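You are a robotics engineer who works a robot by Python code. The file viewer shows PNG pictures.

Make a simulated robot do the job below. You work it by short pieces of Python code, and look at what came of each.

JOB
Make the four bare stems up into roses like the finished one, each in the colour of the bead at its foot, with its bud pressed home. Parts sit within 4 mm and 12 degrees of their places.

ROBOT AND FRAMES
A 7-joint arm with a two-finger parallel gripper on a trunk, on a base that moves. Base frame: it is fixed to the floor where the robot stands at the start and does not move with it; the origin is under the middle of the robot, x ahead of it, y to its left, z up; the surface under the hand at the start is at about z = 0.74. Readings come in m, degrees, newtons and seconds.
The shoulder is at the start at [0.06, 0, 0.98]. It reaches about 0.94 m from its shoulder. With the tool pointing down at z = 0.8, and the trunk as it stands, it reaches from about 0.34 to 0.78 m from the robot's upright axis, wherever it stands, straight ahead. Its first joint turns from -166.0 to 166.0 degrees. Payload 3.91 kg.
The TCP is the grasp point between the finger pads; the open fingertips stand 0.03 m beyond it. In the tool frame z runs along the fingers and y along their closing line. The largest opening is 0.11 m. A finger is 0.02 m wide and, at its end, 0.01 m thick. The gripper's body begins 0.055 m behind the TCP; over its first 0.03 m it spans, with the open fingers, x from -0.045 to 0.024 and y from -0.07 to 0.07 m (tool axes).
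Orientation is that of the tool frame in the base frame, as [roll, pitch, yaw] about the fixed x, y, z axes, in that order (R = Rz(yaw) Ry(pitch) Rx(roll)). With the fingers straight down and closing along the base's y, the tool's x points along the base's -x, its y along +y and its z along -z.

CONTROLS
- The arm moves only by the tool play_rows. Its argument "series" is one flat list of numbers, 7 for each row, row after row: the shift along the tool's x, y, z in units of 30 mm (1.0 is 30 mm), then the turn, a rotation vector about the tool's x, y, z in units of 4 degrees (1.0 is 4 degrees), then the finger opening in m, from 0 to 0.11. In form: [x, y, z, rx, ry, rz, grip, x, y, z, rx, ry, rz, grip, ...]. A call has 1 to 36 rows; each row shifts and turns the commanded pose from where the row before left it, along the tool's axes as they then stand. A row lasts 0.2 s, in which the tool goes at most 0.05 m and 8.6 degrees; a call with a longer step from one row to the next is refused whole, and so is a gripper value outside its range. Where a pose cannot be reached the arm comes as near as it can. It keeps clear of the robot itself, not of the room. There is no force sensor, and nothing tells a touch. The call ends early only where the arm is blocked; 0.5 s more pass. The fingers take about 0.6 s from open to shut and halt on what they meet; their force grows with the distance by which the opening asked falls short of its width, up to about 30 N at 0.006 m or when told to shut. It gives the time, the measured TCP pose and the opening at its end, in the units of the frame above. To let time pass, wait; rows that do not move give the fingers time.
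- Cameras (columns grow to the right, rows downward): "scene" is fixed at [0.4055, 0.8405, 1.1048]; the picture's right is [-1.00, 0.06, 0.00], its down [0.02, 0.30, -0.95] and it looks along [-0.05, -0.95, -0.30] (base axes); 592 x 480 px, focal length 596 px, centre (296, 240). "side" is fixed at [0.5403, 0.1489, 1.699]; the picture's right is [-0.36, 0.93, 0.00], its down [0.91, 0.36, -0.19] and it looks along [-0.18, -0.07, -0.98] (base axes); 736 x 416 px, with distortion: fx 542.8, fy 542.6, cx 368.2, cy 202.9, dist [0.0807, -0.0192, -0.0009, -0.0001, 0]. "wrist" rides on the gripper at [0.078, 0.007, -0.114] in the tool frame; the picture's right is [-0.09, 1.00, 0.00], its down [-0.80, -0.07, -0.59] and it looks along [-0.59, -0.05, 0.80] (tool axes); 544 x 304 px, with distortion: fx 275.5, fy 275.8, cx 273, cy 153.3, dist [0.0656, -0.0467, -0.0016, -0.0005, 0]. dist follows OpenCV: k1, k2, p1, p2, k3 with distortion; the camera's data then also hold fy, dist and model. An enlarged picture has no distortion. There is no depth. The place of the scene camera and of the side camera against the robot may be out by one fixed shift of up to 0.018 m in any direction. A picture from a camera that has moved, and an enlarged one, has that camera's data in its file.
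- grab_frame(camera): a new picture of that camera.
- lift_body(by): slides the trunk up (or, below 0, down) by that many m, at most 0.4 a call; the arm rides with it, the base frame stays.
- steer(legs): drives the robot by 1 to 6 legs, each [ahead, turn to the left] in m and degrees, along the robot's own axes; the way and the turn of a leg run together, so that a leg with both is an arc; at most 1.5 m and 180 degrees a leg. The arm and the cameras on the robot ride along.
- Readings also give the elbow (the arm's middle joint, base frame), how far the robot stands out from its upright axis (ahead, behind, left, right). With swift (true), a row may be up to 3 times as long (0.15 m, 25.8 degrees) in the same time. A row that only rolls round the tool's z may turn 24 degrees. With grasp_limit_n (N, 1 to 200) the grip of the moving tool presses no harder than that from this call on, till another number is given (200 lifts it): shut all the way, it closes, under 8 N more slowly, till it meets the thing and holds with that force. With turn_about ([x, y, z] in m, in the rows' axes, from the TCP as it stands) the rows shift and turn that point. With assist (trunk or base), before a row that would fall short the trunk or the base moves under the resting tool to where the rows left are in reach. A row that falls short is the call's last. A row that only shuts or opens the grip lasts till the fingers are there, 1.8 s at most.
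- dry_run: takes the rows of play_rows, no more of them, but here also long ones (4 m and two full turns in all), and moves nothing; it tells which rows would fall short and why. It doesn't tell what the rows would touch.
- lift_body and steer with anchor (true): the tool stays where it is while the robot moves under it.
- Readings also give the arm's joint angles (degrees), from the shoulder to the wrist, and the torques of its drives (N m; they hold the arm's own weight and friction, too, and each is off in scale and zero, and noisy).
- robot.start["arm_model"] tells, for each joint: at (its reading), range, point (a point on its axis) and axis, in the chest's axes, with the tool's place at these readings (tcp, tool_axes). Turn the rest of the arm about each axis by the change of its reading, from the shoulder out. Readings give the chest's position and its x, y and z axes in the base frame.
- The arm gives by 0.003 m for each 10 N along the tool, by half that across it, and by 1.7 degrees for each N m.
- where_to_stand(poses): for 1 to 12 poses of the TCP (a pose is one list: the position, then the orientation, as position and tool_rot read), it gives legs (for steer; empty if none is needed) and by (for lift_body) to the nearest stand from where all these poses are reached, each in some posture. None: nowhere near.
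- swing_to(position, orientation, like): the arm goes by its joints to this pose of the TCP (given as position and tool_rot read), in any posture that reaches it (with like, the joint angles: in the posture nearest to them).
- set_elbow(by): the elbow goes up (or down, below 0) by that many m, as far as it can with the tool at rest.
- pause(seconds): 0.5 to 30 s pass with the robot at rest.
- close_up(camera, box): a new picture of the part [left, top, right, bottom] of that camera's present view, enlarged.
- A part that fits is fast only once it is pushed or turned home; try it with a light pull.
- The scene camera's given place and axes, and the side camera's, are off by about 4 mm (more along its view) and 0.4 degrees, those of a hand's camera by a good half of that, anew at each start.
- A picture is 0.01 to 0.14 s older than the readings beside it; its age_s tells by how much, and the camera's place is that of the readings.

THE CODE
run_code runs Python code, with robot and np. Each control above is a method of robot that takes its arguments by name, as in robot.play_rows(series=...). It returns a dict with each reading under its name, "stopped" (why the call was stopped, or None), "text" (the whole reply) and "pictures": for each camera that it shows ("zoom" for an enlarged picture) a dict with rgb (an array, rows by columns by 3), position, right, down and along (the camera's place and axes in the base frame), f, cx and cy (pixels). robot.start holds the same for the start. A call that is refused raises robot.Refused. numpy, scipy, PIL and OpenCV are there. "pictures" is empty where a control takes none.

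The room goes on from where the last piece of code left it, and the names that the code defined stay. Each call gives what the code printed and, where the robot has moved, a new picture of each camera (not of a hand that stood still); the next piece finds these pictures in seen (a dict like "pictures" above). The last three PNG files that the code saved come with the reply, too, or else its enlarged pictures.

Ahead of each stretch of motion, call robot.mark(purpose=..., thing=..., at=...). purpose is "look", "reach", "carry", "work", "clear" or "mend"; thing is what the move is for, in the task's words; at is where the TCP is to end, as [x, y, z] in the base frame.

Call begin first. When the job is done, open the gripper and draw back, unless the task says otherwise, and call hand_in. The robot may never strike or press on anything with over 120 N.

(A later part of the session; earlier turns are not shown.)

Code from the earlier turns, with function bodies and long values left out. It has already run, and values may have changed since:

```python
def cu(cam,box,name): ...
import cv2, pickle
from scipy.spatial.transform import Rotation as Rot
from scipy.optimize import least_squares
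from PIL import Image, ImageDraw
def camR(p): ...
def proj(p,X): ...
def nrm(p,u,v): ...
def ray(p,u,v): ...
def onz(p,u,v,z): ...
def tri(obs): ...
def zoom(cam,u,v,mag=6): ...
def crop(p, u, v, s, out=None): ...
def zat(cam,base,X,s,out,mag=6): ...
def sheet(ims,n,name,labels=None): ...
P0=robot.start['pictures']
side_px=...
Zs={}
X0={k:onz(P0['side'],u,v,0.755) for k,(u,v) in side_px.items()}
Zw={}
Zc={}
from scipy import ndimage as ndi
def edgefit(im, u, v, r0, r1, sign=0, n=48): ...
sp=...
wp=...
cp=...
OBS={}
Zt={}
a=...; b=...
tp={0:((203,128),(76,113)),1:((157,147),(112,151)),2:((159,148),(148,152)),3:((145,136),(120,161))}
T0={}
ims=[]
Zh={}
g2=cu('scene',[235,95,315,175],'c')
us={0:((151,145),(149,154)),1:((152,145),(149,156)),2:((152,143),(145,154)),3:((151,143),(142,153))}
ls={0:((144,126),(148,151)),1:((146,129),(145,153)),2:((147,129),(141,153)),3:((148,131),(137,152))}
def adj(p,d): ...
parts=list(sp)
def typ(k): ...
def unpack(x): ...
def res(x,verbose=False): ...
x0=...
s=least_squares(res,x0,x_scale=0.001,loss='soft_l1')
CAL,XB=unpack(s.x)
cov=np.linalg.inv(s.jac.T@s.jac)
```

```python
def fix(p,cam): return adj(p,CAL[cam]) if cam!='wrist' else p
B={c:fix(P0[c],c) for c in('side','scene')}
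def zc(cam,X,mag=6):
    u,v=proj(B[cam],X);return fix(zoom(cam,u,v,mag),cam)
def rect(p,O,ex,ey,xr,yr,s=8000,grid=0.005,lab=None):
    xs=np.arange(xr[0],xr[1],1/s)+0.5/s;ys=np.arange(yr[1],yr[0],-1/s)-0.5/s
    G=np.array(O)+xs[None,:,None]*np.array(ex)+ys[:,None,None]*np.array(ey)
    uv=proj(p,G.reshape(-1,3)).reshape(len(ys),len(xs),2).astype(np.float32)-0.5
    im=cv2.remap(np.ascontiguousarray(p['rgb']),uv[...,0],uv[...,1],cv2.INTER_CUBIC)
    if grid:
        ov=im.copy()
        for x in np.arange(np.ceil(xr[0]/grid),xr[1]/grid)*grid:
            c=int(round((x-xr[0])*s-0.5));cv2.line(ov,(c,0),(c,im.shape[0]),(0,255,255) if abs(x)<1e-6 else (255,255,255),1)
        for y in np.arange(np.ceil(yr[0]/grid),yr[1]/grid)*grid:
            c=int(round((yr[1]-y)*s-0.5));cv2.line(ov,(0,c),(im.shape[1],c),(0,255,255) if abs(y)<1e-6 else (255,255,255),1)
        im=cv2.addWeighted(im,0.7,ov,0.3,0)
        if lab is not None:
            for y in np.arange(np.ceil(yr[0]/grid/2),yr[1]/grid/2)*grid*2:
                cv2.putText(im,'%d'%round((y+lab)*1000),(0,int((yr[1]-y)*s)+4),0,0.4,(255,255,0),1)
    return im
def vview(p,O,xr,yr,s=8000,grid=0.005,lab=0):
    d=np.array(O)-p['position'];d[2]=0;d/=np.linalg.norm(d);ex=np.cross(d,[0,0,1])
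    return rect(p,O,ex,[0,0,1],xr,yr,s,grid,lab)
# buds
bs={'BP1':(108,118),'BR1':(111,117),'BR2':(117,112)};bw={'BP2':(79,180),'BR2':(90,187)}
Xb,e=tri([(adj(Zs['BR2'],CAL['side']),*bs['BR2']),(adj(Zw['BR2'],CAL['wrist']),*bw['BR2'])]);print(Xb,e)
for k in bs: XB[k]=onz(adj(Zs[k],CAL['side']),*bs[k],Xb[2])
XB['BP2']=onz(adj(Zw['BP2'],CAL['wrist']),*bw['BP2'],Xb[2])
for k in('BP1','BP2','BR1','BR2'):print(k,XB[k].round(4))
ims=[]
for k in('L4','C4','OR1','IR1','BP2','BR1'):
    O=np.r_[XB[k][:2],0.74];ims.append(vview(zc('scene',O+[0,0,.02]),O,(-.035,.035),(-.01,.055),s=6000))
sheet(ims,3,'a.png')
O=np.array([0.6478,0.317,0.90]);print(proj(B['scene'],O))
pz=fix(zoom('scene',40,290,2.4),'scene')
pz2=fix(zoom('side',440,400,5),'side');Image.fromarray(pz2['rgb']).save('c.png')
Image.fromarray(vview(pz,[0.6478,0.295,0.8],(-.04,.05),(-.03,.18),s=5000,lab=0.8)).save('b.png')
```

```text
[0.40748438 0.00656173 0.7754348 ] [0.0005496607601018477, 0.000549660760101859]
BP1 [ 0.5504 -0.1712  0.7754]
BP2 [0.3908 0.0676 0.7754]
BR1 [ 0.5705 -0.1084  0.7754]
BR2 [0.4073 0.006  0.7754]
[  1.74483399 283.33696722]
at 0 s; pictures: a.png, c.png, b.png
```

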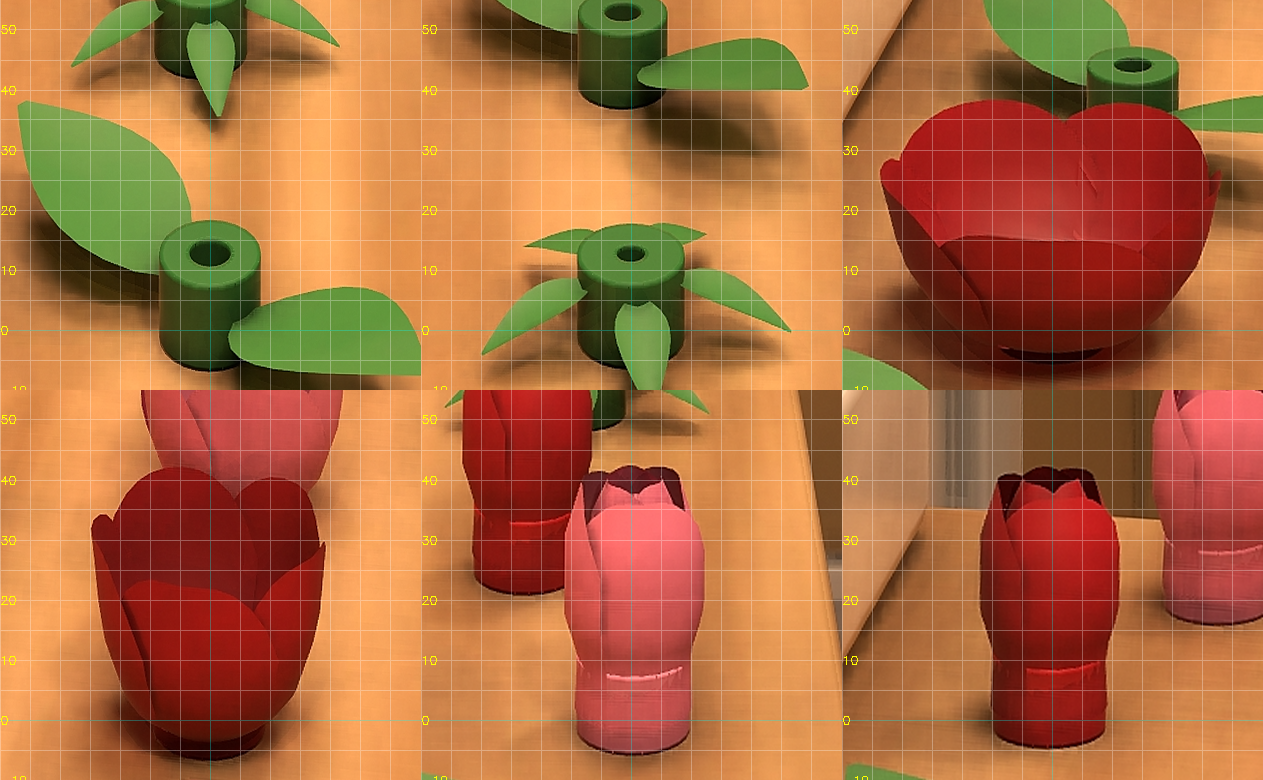

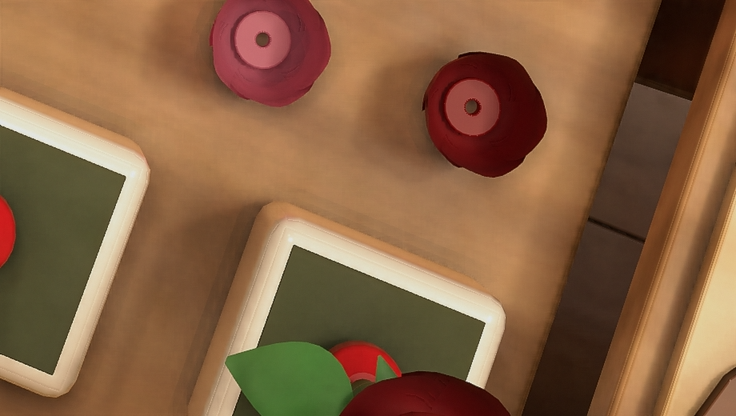

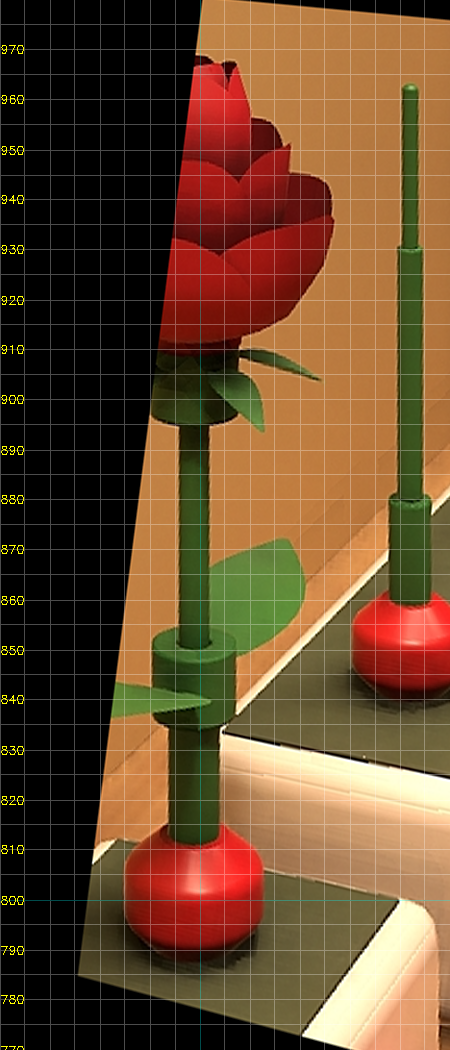

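```python
m1=fix(zoom('scene',30,240,6),'scene');m2=fix(zoom('scene',30,320,6),'scene');m3=fix(zoom('side',440,400,6),'side')
sheet([m1['rgb'],m2['rgb']],2,'a.png');Image.fromarray(m3['rgb']).save('b.png')
n1=fix(zoom('scene',210,420,4),'scene');n2=fix(zoom('side',530,320,4),'side')
sheet([np.pad(n1['rgb'],((0,0),(0,144),(0,0))),n2['rgb']],2,'c.png')
```

```text
at 0 s; pictures: a.png, b.png, c.png
```

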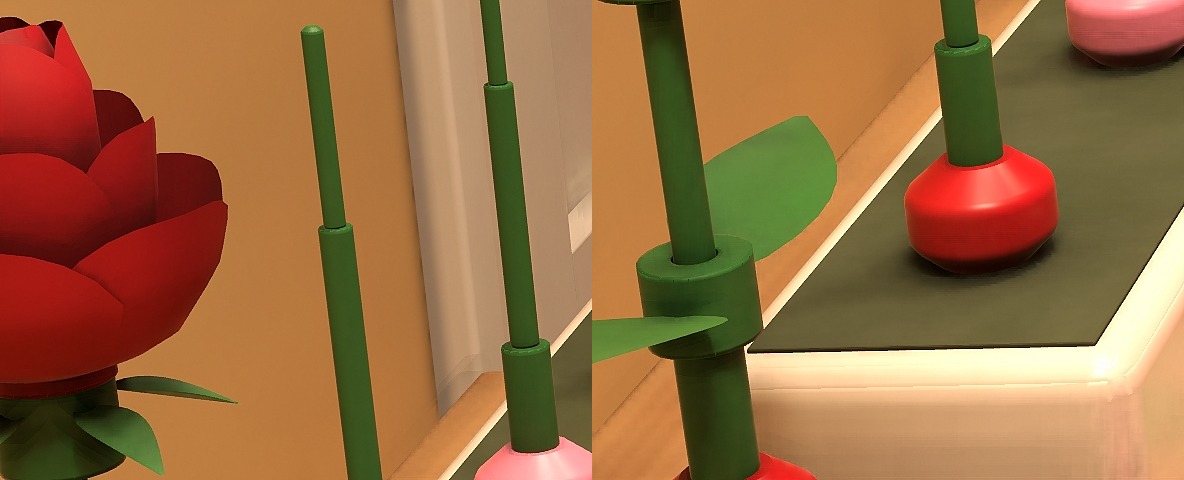

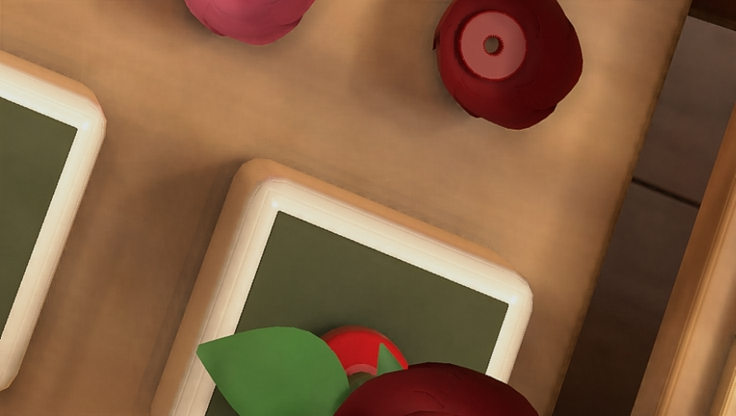

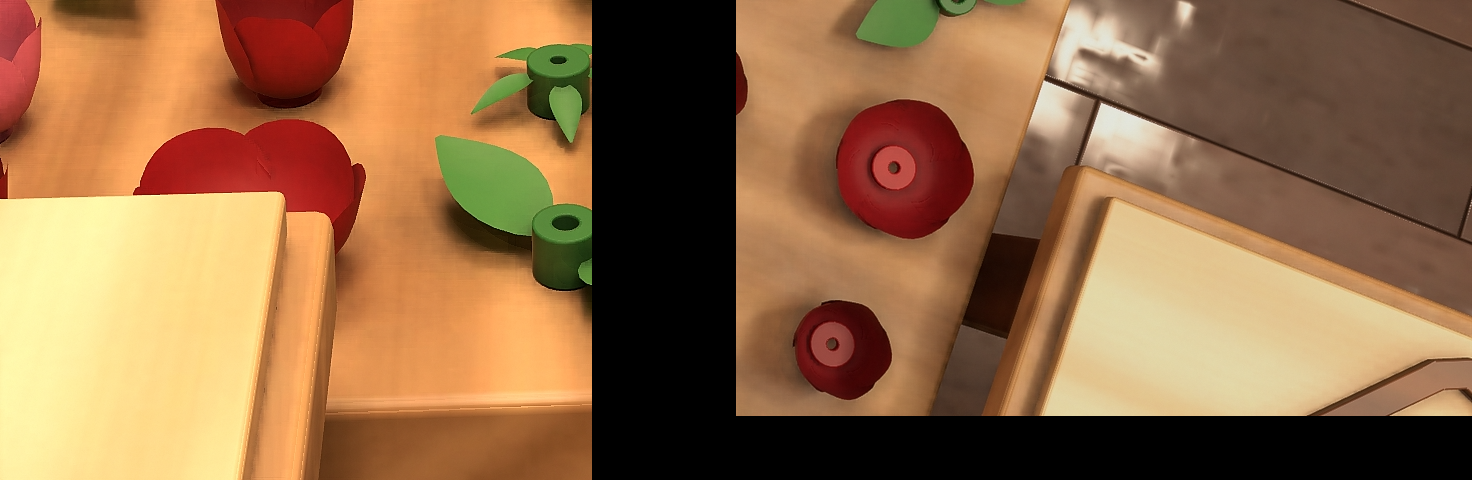

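```python
print('leaf tip',tri([(m2,806-592,116),(m3,197,346)]))
print('sepal',tri([(m1,238,402),(m3,381,343)]))
print('nb',tri([(n1,283,193),(n2,1111-736,198)]),tri([(n1,330,214),(n2,1080-736,169)]))
M=onz(m2,695-592,258,0.8521);print('model axis',M)
for uv in((238,402),(163,473)):
    for z in(0.900,0.902,0.904):
        d=onz(m1,*uv,z)-M;print(uv,z,d.round(4),np.hypot(*d[:2]).round(4),np.degrees(np.arctan2(d[1],d[0])).round(1))
# top views: picture right = -y, up = +x
def tview(p,O,h,s=4000,grid=0): return rect(p,O,[0,-1,0],[1,0,0],(-h,h),(-h,h),s,grid)
ims=[];labs=[]
zz={'L':0.750,'C':0.745,'O':0.764,'I':0.772,'B':0.778}
for k in side_px:
    O=np.r_[XB[k][:2],zz[k[0]]];h=0.05 if k[0]=='L' else 0.0333334 if k[0]!='B' else 0.02
    ims.append(cv2.resize(tview(zc('side',O),O,h,s=120/h),(240,240)));labs.append(k)
sheet(ims,4,'a.png',labs)
```

```text
leaf tip (array([0.64731481, 0.24978062, 0.85648502]), [0.00023926895410843598, 0.00023926895410856765])
sepal (array([0.6259666 , 0.28256068, 0.90297455]), [0.00011732304349538123, 0.00011732304349519009])
nb (array([0.46278086, 0.38536787, 0.80954748]), [0.00020768077384428178, 0.0002076807738442108]) (array([0.45467555, 0.37374267, 0.79644691]), [0.0007977640385109752, 0.0007977640385111556])
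model axis [0.64793957 0.29756038 0.8521    ]
(238, 402) 0.9 [-0.0185 -0.0235  0.0479] 0.03 -128.2
(238, 402) 0.902 [-0.0208 -0.0178  0.0499] 0.0273 -139.4
(238, 402) 0.904 [-0.023  -0.0121  0.0519] 0.026 -152.3
(163, 473) 0.9 [-0.0186  0.0089  0.0479] 0.0206 154.5
(163, 473) 0.902 [-0.0208  0.0143  0.0499] 0.0252 145.6
(163, 473) 0.904 [-0.023   0.0197  0.0519] 0.0303 139.5
at 0 s; pictures: a.png
```

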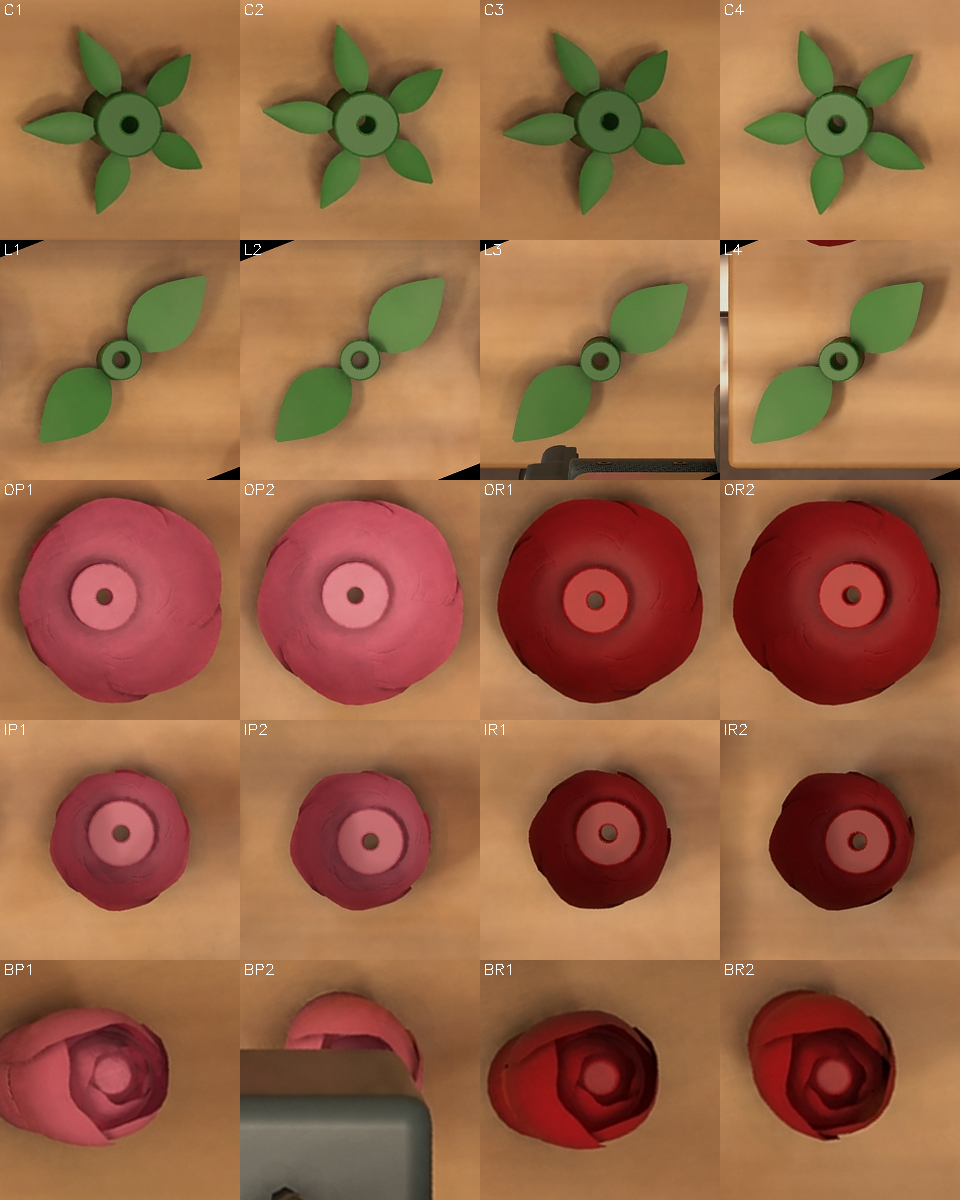

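```python
def Ry(yaw): return Rot.from_euler('xyz',[180,0,yaw],degrees=True).as_matrix()
class S: pass
S.p=np.array([0.3990,0.1050,1.0114]);S.yaw=180.0;S.g=0.11;S.log=[];S.r=robot.start
def plan(wps,vmax=0.2,acc=0.35,wmax=36.):
    """wps: dicts p, yaw, g (grip reached at that point), r (corner radius), v (speed limit on the leg to it)"""
    k=vmax/wmax
    Q=[np.r_[S.p,S.yaw,S.g]];V=[];Rr=[0]
    for w in wps:
        Q.append(np.r_[w['p'],w.get('yaw',Q[-1][3]),w.get('g',Q[-1][4])]);V.append(w.get('v',vmax));Rr.append(w.get('r',0.03))
    Q=np.array(Q);Rr[-1]=0;L=np.maximum(np.linalg.norm(np.diff(Q[:,:3],axis=0),axis=1),1e-6)
    pts=[Q[0]];vs=[V[0]];cur=Q[0]
    def line(a,b,v):
        n=max(2,int(np.linalg.norm((b-a)[:3])/0.0005),int(abs(b[3]-a[3])/0.2))
        for t in np.linspace(0,1,n+1)[1:]: pts.append(a+(b-a)*t);vs.append(v)
    for i in range(1,len(Q)):
        if i==len(Q)-1: line(cur,Q[i],V[i-1]);break
        ra=min(Rr[i],L[i-1]*(0.5 if i>1 else 0.95));rb=min(Rr[i],L[i]*(0.5 if i<len(Q)-2 else 0.95))
        a=Q[i]+(Q[i-1]-Q[i])*ra/L[i-1];b=Q[i]+(Q[i+1]-Q[i])*rb/L[i]
        line(cur,a,V[i-1])
        for t in np.linspace(0,1,80)[1:]:
            pts.append((1-t)**2*a+2*t*(1-t)*Q[i]+t*t*b);vs.append(min(V[i-1]*(1-t)+V[i]*t,max(0.03,np.sqrt(0.6*max(ra,rb)))))
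        cur=b
    pts=np.array(pts);vs=np.array(vs);d=np.diff(pts,axis=0)
    ds=np.maximum(np.maximum(np.linalg.norm(d[:,:3],axis=1),abs(d[:,3])*k),1e-9)
    vs[0]=vs[-1]=0.005
    for i in range(1,len(vs)): vs[i]=min(vs[i],np.sqrt(vs[i-1]**2+2*acc*ds[i-1]))
    for i in range(len(vs)-2,-1,-1): vs[i]=min(vs[i],np.sqrt(vs[i+1]**2+2*acc*ds[i]))
    t=np.r_[0,np.cumsum(2*ds/(vs[1:]+vs[:-1]))];n=max(1,int(np.ceil(t[-1]/0.2)))
    tt=np.linspace(0,t[-1],n+1)[1:]
    return np.stack([np.interp(tt,t,pts[:,j]) for j in range(5)],1)
def torows(path):
    p=S.p.copy();y=S.yaw;rows=[]
    for q in path:
        rows+=list(Ry(y).T@(q[:3]-p)/0.03)+[0,0,-(q[3]-y)/4,float(np.clip(q[4],0,0.11))];p=q[:3];y=q[3]
    return [float(a) for a in rows]
def play(path,**kw):
    path=np.array(path);assert len(path)<=36,len(path)
    r=robot.play_rows(series=torows(path),**kw);S.p=path[-1,:3].copy();S.yaw=path[-1,3];S.g=path[-1,4];S.r=r
    e=np.array(r['position'])-S.p;S.log.append((S.p.copy(),S.yaw,np.array(r['position']),r['tool_rot']))
    print(f"t={r['time_s']} rows={len(path)} cmd={S.p.round(4)} yaw={S.yaw:.1f} read-cmd={(e*1000).round(1)} rot={r['tool_rot']} gap={r['finger_gap']} chest={r['chest position']} stopped={r['stopped']}")
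    if r['stopped']: print(r['text']);raise RuntimeError('stopped')
    return r
def go(wps,**kw): return play(plan(wps),**kw)
def grip(g,**kw): return play([np.r_[S.p,S.yaw,g]],**kw)
ST=[XB['T%d'%i].copy() for i in range(4)]
pa=plan([dict(p=[*XB['L3'][:2],0.86],yaw=132.1,g=0.032,r=0.05),dict(p=[*XB['L3'][:2],0.805])])
print(pa.round(3))
print(robot.dry_run(series=torows(pa))['text'])
tests=[np.r_[XB['L3'][:2],0.773,132,0.03],np.r_[ST[0][:2],1.0,90,0.02],np.r_[ST[0][:2],0.885,90,0.02],np.r_[ST[3][:2],1.0,90,0.02],np.r_[ST[3][:2],0.885,90,0.02],np.r_[XB['C1'][:2],0.773,180,0.03],np.r_[ST[3][:2],1.03,180,0.02]]
print(robot.dry_run(series=torows(tests))['text'])
```

```text
[[3.99000e-01 1.06000e-01 1.00700e+00 1.78677e+02 1.08000e-01]
 [3.99000e-01 1.10000e-01 9.96000e-01 1.75054e+02 1.02000e-01]
 [3.99000e-01 1.16000e-01 9.77000e-01 1.69139e+02 9.20000e-02]
 [4.00000e-01 1.23000e-01 9.55000e-01 1.62259e+02 8.10000e-02]
 [4.00000e-01 1.30000e-01 9.34000e-01 1.55380e+02 7.00000e-02]
 [4.00000e-01 1.37000e-01 9.12000e-01 1.48518e+02 5.90000e-02]
 [4.00000e-01 1.43000e-01 8.91000e-01 1.42473e+02 4.90000e-02]
 [4.01000e-01 1.49000e-01 8.64000e-01 1.36548e+02 3.90000e-02]
 [4.01000e-01 1.53000e-01 8.32000e-01 1.32869e+02 3.30000e-02]
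 [4.01000e-01 1.53000e-01 8.12000e-01 1.32109e+02 3.20000e-02]
 [4.01000e-01 1.53000e-01 8.05000e-01 1.32100e+02 3.20000e-02]]
every row is in reach
every row is in reach
at 0 s; pictures: scene, wrist, side
```

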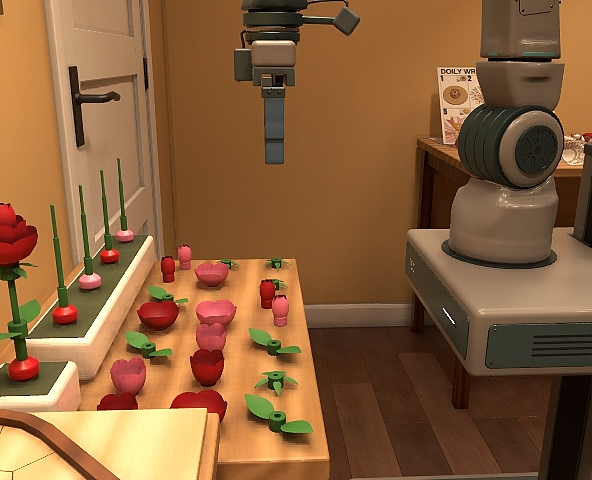

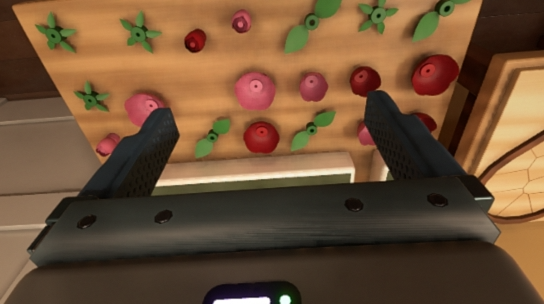

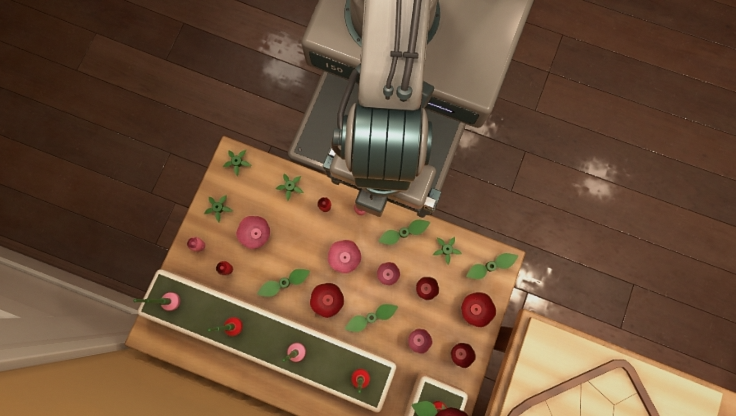

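```python
robot.mark(purpose='reach',thing='leaves',at=[*map(float,XB['L3'][:2]),0.7735])
r=play(pa);print(r['text'])
```

```text
t=2.9 rows=11 cmd=[0.4009 0.1533 0.805 ] yaw=132.1 read-cmd=[-2.1 -0.7  0.2] rot=[-180.0, 0.3, 132.4] gap=0.0318 chest=[0.0006, -0.0001, 0.9803] stopped=None
time_s: 2.9
position: [0.3988, 0.1526, 0.8052]
tool_rot: [-180.0, 0.3, 132.4]
finger_gap: 0.0318
joint angles: [-23.8, 24.2, 0.8, 130.8, -1.5, 24.9, 73.6]
joint torques: [0.28, -12.74, -0.81, -4.58, -0.11, -0.13, 0.13]
elbow: [0.2354, 0.0732, 1.3126]
joints allow a turn about the tool's z of: [160.0, -310.0]
trunk travel left (down, up): [-0.425, 0.185]
robot x, y, heading: [-0.0007, -0.0008, 0.0]
stands out: [0.457, 0.25, 0.258, 0.258]
chest position: [0.0006, -0.0001, 0.9803]
chest axes: [[1.0, 0.0, -0.0001], [0.0, 1.0, -0.0002], [0.0001, 0.0002, 1.0]]
at 3 s; pictures: scene, wrist, side
```

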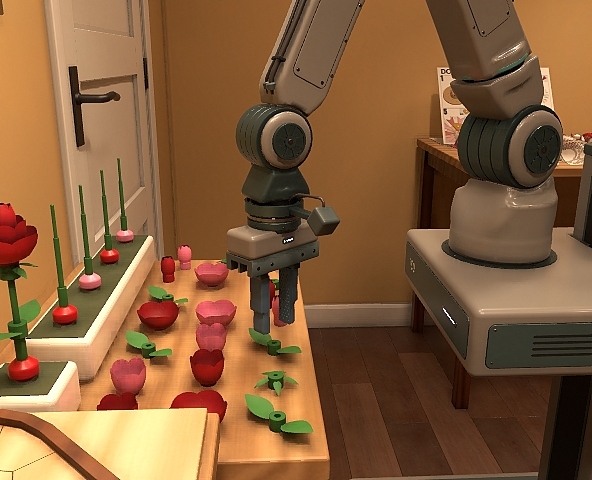

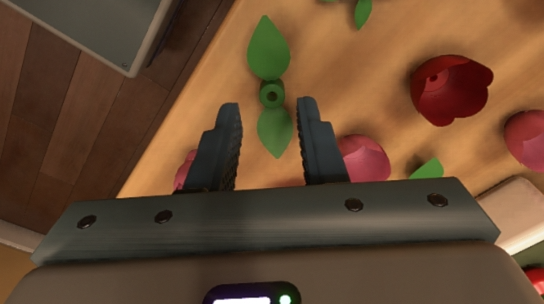

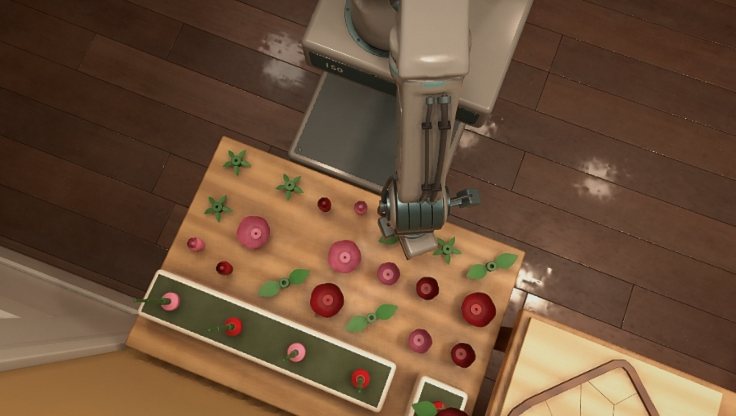

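```python
def tool(r=None):
    r=r or S.r
    return np.array(r['position']),Rot.from_euler('xyz',r['tool_rot'],degrees=True).as_matrix()
def wz(X,mag=6):
    u,v=proj(S.r['pictures']['wrist'],X);return zoom('wrist',u,v,mag)
def draw(p,segs,col=(0,255,255),im=None):
    im=np.ascontiguousarray(p['rgb']).copy() if im is None else im
    for sg in segs:
        uv=np.atleast_2d(proj(p,np.array(sg)))-0.5
        cv2.polylines(im,[np.round(uv*16).astype(np.int32)],False,col,1,cv2.LINE_AA,4)
    return im
def circ(X,r,R=np.eye(3)):
    a=np.linspace(0,2*np.pi,49);return np.array(X)+(np.stack([r*np.cos(a),r*np.sin(a),0*a],1))@R.T
def fingers(r=None):
    r=r or S.r;t,R=tool(r);g=r['finger_gap']/2;o=[]
    for s in(1,-1):
        o.append([t+R@[x,s*y,0.03] for x,y in((-.01,g),(.01,g),(.01,g+.01),(-.01,g+.01),(-.01,g))])
        for x in(-.01,.01): o.append([t+R@[x,s*g,z] for z in(0.03,0.0)])
    return o
t,R=tool()
pw=wz(t+R@[0,0,0.035],3);ps=zc('scene',t+R@[0,0,0.03],6)
a=draw(pw,fingers()+[circ(XB['L3'],0.004),circ(XB['L3'],0.0085)]);b=draw(ps,fingers()+[circ(XB['L3'],0.0085)])
Image.fromarray(cv2.resize(a,None,fx=2,fy=2,interpolation=cv2.INTER_CUBIC)).save('a.png');Image.fromarray(cv2.resize(b,None,fx=1.5,fy=1.5,interpolation=cv2.INTER_CUBIC)).save('b.png')
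w=S.r['pictures']['wrist'];print(R.T@(w['position']-t),camR(w)@R)
t0,R0=tool(robot.start);w=P0['wrist'];print(R0.T@(w['position']-t0),camR(w)@R0)
```

```text
Traceback (most recent call last):
  File "code14", line 22, in <module>
    pw=wz(t+R@[0,0,0.035],3);ps=zc('scene',t+R@[0,0,0.03],6)
  File "code14", line 6, in wz
    u,v=proj(S.r['pictures']['wrist'],X);return zoom('wrist',u,v,mag)
             ~~~~~~~~~~~~~~~^^^^^^^^^
KeyError: 'wrist'
at 3 s; pictures: none, as the robot has not moved
```

```python
def frame(cam='wrist'): return robot.grab_frame(camera=cam)['pictures'][cam]
def wz(X,mag=6,w=None):
    w=w or frame();u,v=proj(w,X);return zoom('wrist',u,v,mag)
t,R=tool()
pw=wz(t+R@[0,0,0.035],3);ps=zc('scene',t+R@[0,0,0.03],6)
a=draw(pw,fingers()+[circ(XB['L3'],0.004),circ(XB['L3'],0.0085)]);b=draw(ps,fingers()+[circ(XB['L3'],0.0085)])
Image.fromarray(cv2.resize(a,None,fx=2,fy=2,interpolation=cv2.INTER_CUBIC)).save('a.png');Image.fromarray(cv2.resize(b,None,fx=1.5,fy=1.5,interpolation=cv2.INTER_CUBIC)).save('b.png')
w=frame();print(R.T@(w['position']-t),camR(w)@R)
t0,R0=tool(robot.start);w=P0['wrist'];print(R0.T@(w['position']-t0),camR(w)@R0)
```

```text
[ 0.07769169  0.0076998  -0.11300834] [[-9.11149835e-02  9.95814718e-01 -8.22936523e-04]
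 [-8.00946586e-01 -7.37686382e-02 -5.94214418e-01]
 [-5.91675120e-01 -5.34929968e-02  8.04309015e-01]]
[ 0.07830983  0.00536628 -0.11290954] [[-8.54611711e-02  9.96350729e-01 -8.38960467e-04]
 [-8.01220255e-01 -6.92392053e-02 -5.94380060e-01]
 [-5.92290902e-01 -5.01628393e-02  8.04188775e-01]]
at 3 s; pictures: a.png, b.png
```

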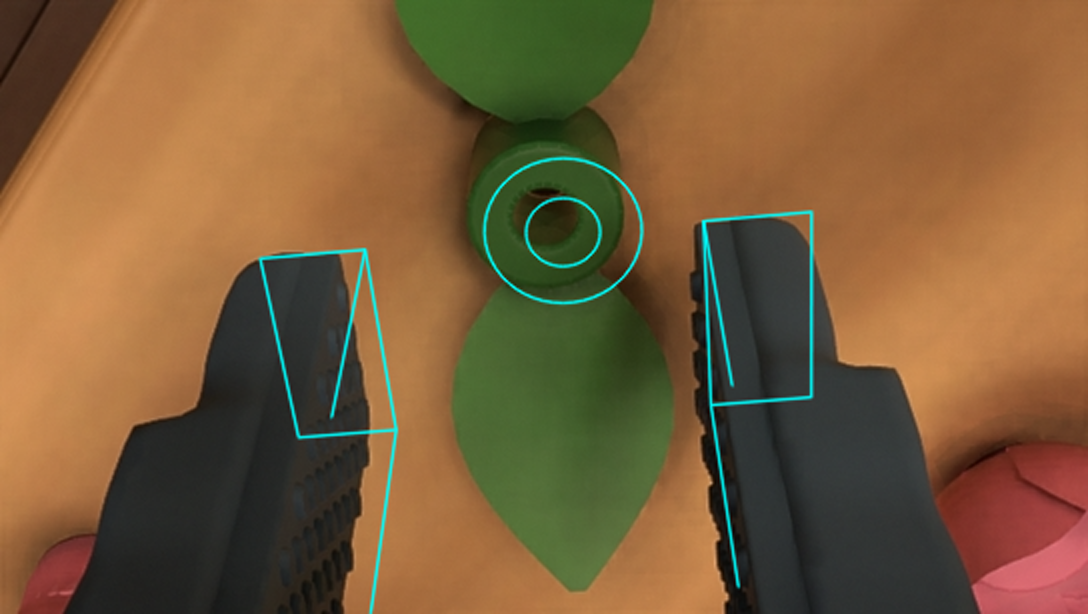

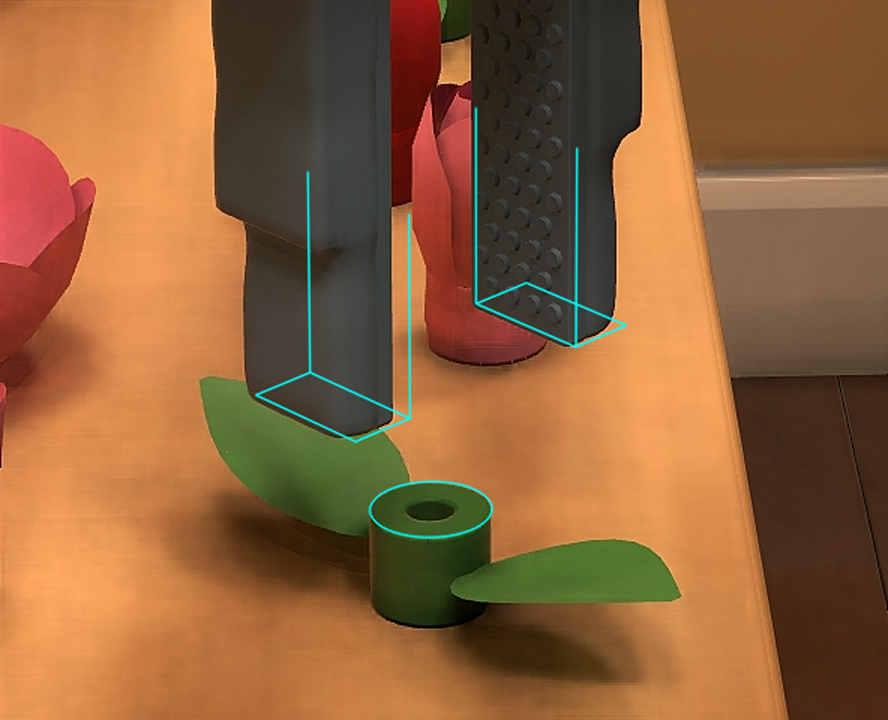

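```python
Rct=camR(P0['wrist'])@Ry(180)
U_,_,Vt=np.linalg.svd(Rct);Rct=U_@Vt
def tcam(p):  # wrist picture with its pose in the tool frame
    q=dict(p);q['position']=CT.copy();q['right'],q['down'],q['along']=Rct;return q
CT=np.array([0.078,0.007,-0.1135])
q=tcam(pw);m=onz(q,520/2,237.5/2,0.03);print(m);CT[:2]+=np.array([0.01,0])-m[:2];print(CT)
q=tcam(pw);print(onz(q,337/2,252/2,0.03),onz(q,704/2,223/2,0.03))
h=onz(q,546/2,214/2,0.805-0.7528);print('hub in tool',h,Ry(S.yaw)@h)
d=Ry(S.yaw)@h
tgt=np.r_[S.p[:2]+d[:2],0.7735]
go([dict(p=tgt,v=0.06)])
t,R=tool();ps=zc('scene',S.p-[0,0,0.025],6);pw=wz(S.p-[0,0,0.025],4)
sheet([ps['rgb'],pw['rgb']],2,'a.png')
```

```text
[ 0.00990733 -0.00199631  0.03      ]
[ 0.07809267  0.00899631 -0.1135    ]
[ 0.01001657 -0.01736759  0.03      ] [0.00997552 0.017262   0.03      ]
hub in tool [0.00195872 0.00166161 0.0522    ] [-8.03065453e-05  2.56730924e-03 -5.22000000e-02]
t=4.2 rows=4 cmd=[0.4008 0.1559 0.7735] yaw=132.1 read-cmd=[-1.3 -1.   0.3] rot=[-179.9, 0.3, 132.4] gap=0.0318 chest=[0.0004, -0.0002, 0.9803] stopped=None
at 4 s; pictures: scene, wrist, side, a.png
```

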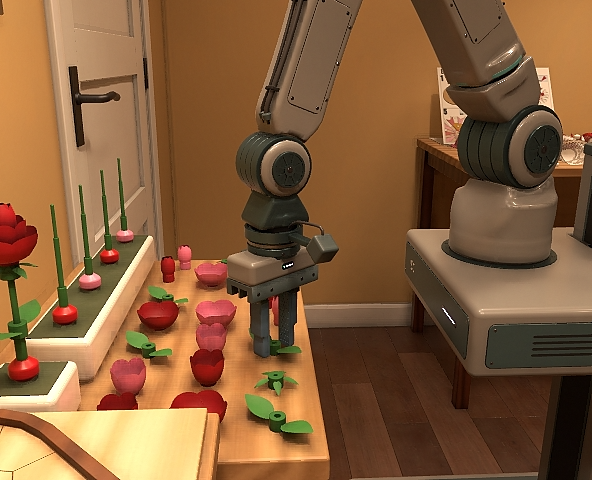

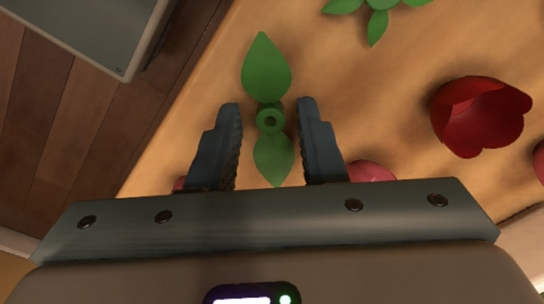

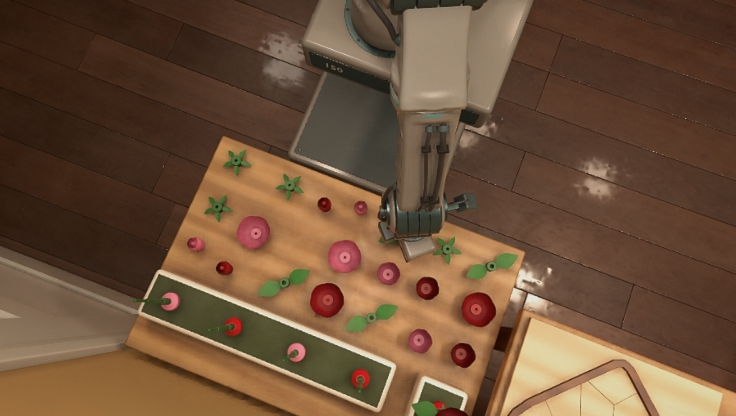

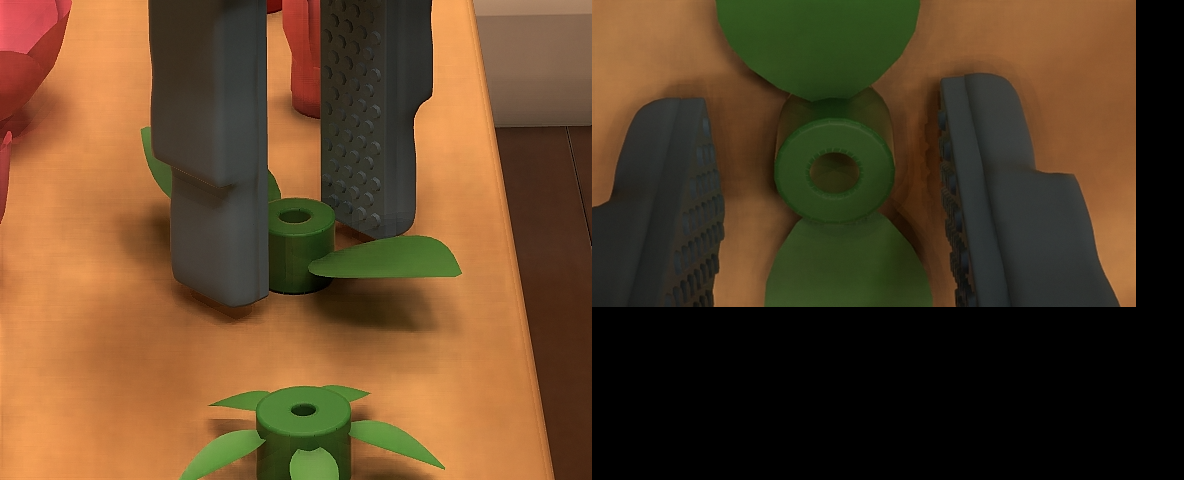

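```python
def gradim(p,sig=1.0):
    f=np.sqrt(p['rgb'].astype(np.float32)+4)
    gx=np.stack([ndi.gaussian_filter(f[...,c],sig,order=(0,1)) for c in range(3)],-1)
    gy=np.stack([ndi.gaussian_filter(f[...,c],sig,order=(1,0)) for c in range(3)],-1)
    return gx,gy
def escore(p,G,curves,cap=0.35):
    tot=0;n=0
    for c in curves:
        uv=proj(p,c)-0.5;tg=np.gradient(uv,axis=0);tg/=np.linalg.norm(tg,axis=1)[:,None]+1e-9
        m=uv.astype(np.float32)
        gx=cv2.remap(G[0],m[None,:,0],m[None,:,1],cv2.INTER_LINEAR)[0];gy=cv2.remap(G[1],m[None,:,0],m[None,:,1],cv2.INTER_LINEAR)[0]
        g=np.linalg.norm(gx*tg[:,1:2]-gy*tg[:,0:1],axis=1);tot+=np.tanh(g/cap).sum();n+=len(g)
    return tot/n
from scipy.optimize import minimize
import itertools
def efit(views,nd,rng=0.003,step=0.0003,x0=None):
    """views: list of (picture, fn(x)->curves). Grid search and refinement of x."""
    x0=np.zeros(nd) if x0 is None else np.array(x0,float);rng=np.broadcast_to(rng,nd)
    G2=[gradim(p,1.8) for p,_ in views];G1=[gradim(p,1.0) for p,_ in views]
    f=lambda x,G,cap:-np.mean([escore(p,g,fn(x),cap) for (p,fn),g in zip(views,G)])
    best=min((f(x0+np.array(x),G2,0.25),x) for x in itertools.product(*[np.arange(-r,r+1e-9,step) for r in rng]))
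    x=x0+np.array(best[1])
    o=minimize(lambda y:f(y,G1,0.6),x,method='Nelder-Mead',options=dict(initial_simplex=np.vstack([x,x+np.eye(nd)*step/2]),xatol=1e-5,fatol=1e-5))
    return o.x,-o.fun
RAD={'L':(0.0039,0.0085),'C':(0.0026,0.009),'O':(0.0026,0.0095),'I':(0.0026,0.0095)}
def hub_in_tool(kind,z,xy=(0,0),rng=0.003,name=None,mag=6):
    w=tcam(frame());u,v=proj(w,[*xy,z]);q=tcam(zoom('wrist',u,v,mag))
    fn=lambda x:[circ([x[0],x[1],z],RAD[kind][0]),circ([x[0],x[1],z+0.0003],RAD[kind][1])]
    x,sc=efit([(q,fn)],2,rng,x0=xy)
    return np.r_[x,z],sc,draw(q,fn(x))
h0,sc,im0=hub_in_tool('L',0.7735-0.7528);print(h0,sc)
grip(0.0,grasp_limit_n=12)
h1,sc,im1=hub_in_tool('L',0.7735-0.7528);print(h1,sc)
sheet([im0,im1],2,'a.png')
```

```text
[0.00134389 0.00063584 0.0207    ] 0.5113250171012615
t=5.3 rows=1 cmd=[0.4008 0.1559 0.7735] yaw=132.1 read-cmd=[-1.2 -0.7  0.1] rot=[-179.9, 0.3, 132.4] gap=0.0164 chest=[0.0005, -0.0002, 0.9803] stopped=None
[ 0.00105203 -0.000299    0.0207    ] 0.5218193700991732
at 5 s; pictures: scene, wrist, side, a.png
```

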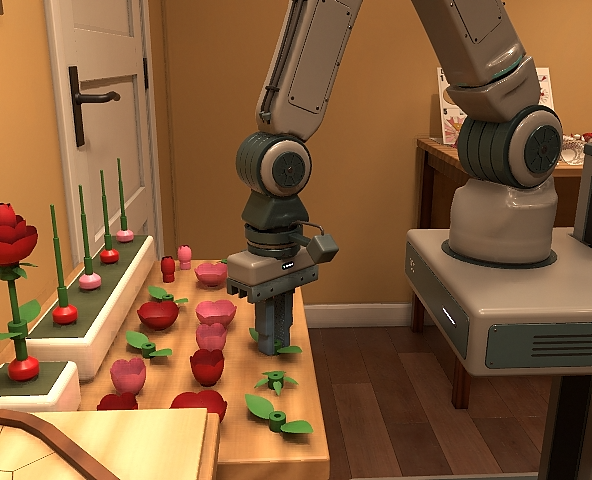

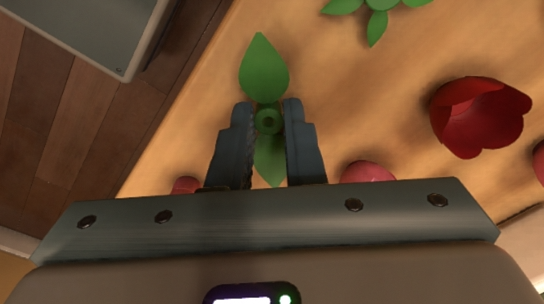

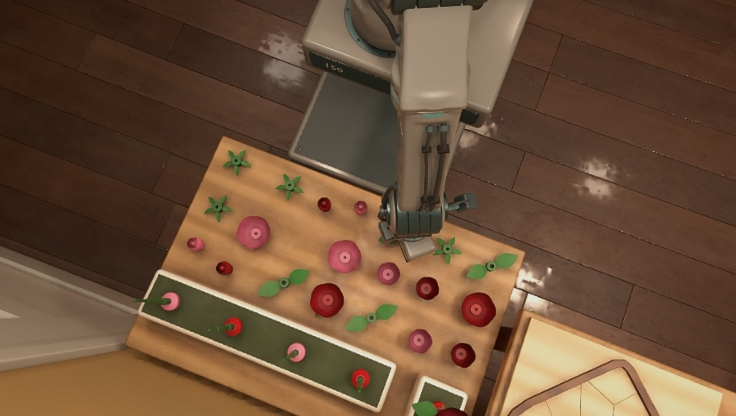

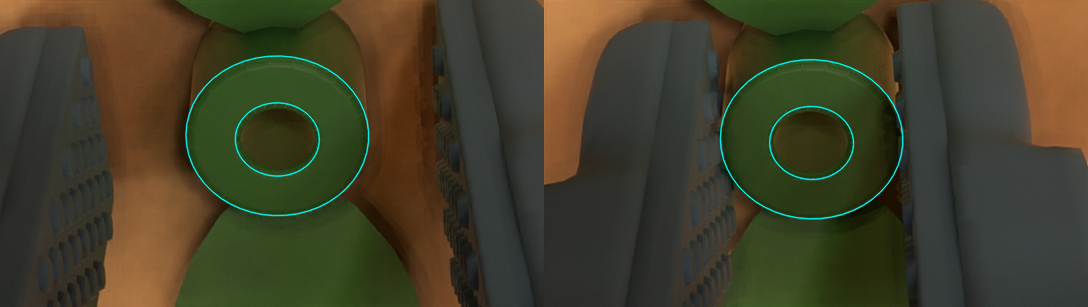

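```python
S.h=h1.copy();S.zb=0.7735-0.739
def hover_xy(i,yaw,off): return ST[i][:2]+off-(Ry(yaw)@S.h)[:2]
xy=hover_xy(0,90,np.array([0,0.002]));zh=0.9372+0.008+S.zb
robot.mark(purpose='carry',thing='leaves',at=[float(xy[0]),float(xy[1]),0.887])
go([dict(p=[*S.p[:2],0.85],r=0.05),dict(p=[0.55,xy[1],zh+0.008],yaw=96,r=0.06),dict(p=[*xy,zh],yaw=90)])
ps=zc('scene',ST[0]+[0,0,0.01],6);pw=wz(ST[0],3)
sheet([ps['rgb'],pw['rgb']],2,'a.png')
```

```text
t=8.4 rows=13 cmd=[0.6481 0.1707 0.9797] yaw=90.0 read-cmd=[-0.9 -1.   0.3] rot=[179.7, 0.3, 90.1] gap=0.0163 chest=[0.0006, -0.0001, 0.9803] stopped=None
at 8 s; pictures: scene, wrist, side, a.png
```

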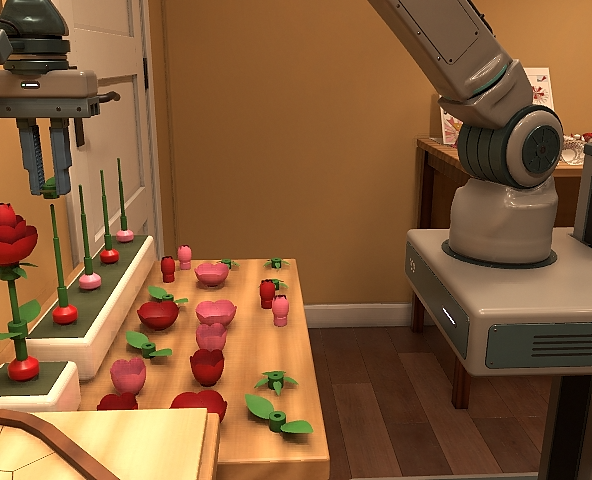

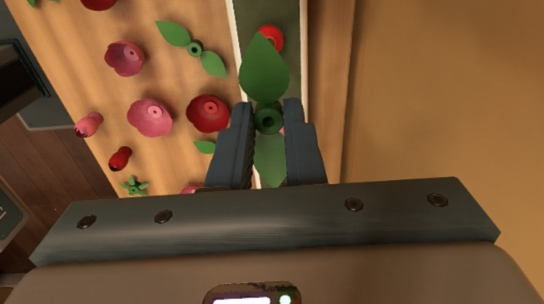

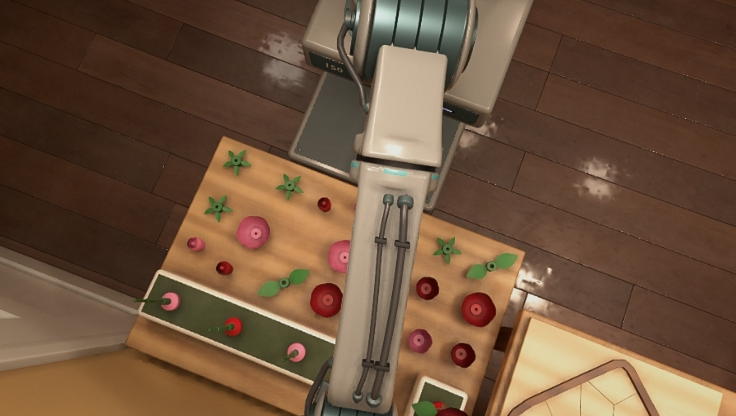

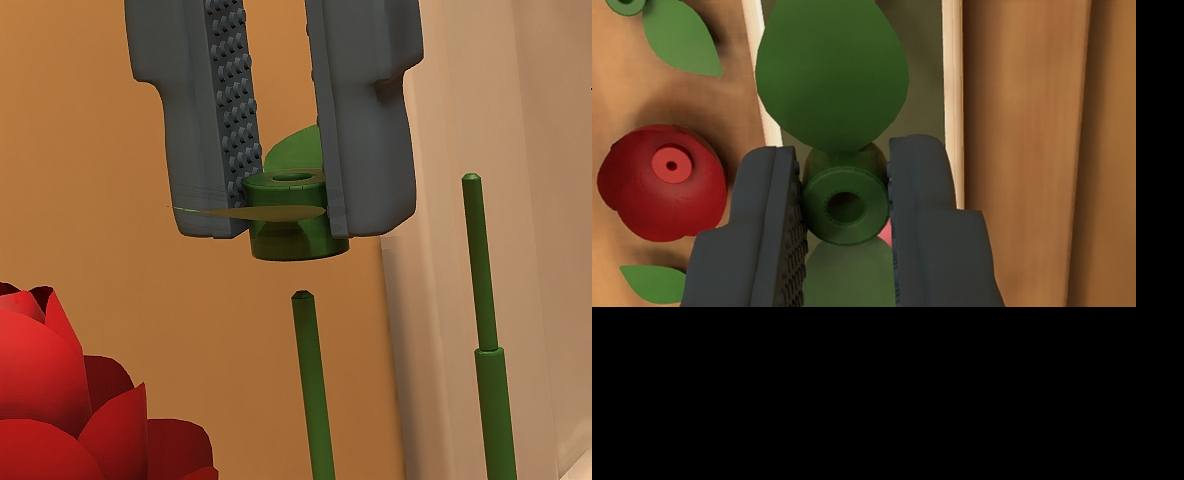

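```python
def wcam(p,t,R):
    q=dict(p);q['position']=t+R@CT;q['right'],q['down'],q['along']=Rct@R.T;return q
def enh(im,g=0.6): return (255*(im/255.)**g).astype(np.uint8)
def pnp(keys,t0=None,R0=None,name='c.png',rng=0.005,extra=()):
    t0=S.p-[0,0.002,0] if t0 is None else t0;R0=Ry(S.yaw) if R0 is None else R0
    w=wcam(frame(),t0,R0);obs=list(extra);ims=[];lab=[]
    for k in keys:
        X=XB[k];u,v=proj(w,X);z=zoom('wrist',u,v,6);q=wcam(z,t0,R0);q=crop(q,*proj(q,X),90)
        fn=lambda x:[circ(X+[x[0],x[1],0],RAD[k[0]][0]),circ(X+[x[0],x[1],-0.0003],RAD[k[0]][1])]
        x,sc=efit([(q,fn)],2,rng,step=0.0005);uv=proj(q,X+[x[0],x[1],0]);obs.append((q,X,uv));ims.append(draw(q,fn(x),im=enh(q['rgb'])));lab.append(k+' %.2f'%sc)
    def f(x):
        R=Rot.from_rotvec(x[3:]).as_matrix()@R0
        r=[(proj(wcam(q,t0+x[:3],R),X)-uv)/q['f']*np.linalg.norm(X-q['position'])/0.00015 for q,X,uv in obs]
        return np.r_[np.concatenate(r),x[:2]/0.004,x[2]/0.0015,x[3:]/0.007]
    o=least_squares(f,np.zeros(6),x_scale=0.001,loss='soft_l1');x=o.x
    sd=np.sqrt(np.diag(np.linalg.inv(o.jac.T@o.jac)))
    print('pnp t',(t0+x[:3]).round(4),'t-cmd',((t0+x[:3]-S.p)*1000).round(1),'rot',np.degrees(x[3:]).round(2),'sd',(sd[:3]*1000).round(1),np.degrees(sd[3:]).round(2),'res',(o.fun[:-6]*0.15).round(2))
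    if name and ims: sheet(ims,6,name,lab)
    return t0+x[:3],Rot.from_rotvec(x[3:]).as_matrix()@R0
t,R=pnp(['L2','OR1','IP1','OP2','C3'])
h,sc,im=hub_in_tool('L',S.h[2]);print(h,sc)
top=t+R@h;bot=t+R@(h+[0,0,0.014]);print('bottom - tip',((bot-ST[0])*1000).round(2))
ps=zc('scene',ST[0]+[0,0,0.01],6);ps=crop(ps,*proj(ps,ST[0]+[0,0,0.01]),100,600)
sheet([draw(ps,[circ(top,0.0085),circ(top,0.0039),circ(bot,0.0085),[ST[0],ST[0]+[0,0,0.03]]],im=enh(ps['rgb'])),enh(im)],2,'a.png')
```

```text
pnp t [0.652  0.1655 0.9744] t-cmd [ 4.  -5.2 -5.3] rot [-0.71  0.72 -0.68] sd [2.1 1.1 3.9] [0.29 0.67 0.47] res [-0.23 -0.8   1.27 -0.18 -0.01  0.21  1.4   0.5  -2.38 -0.02]
[ 0.00102875 -0.0002966   0.0207    ] 0.5917163176176365
bottom - tip [ 3.54 -3.69  2.47]
at 8 s; pictures: c.png, a.png
```

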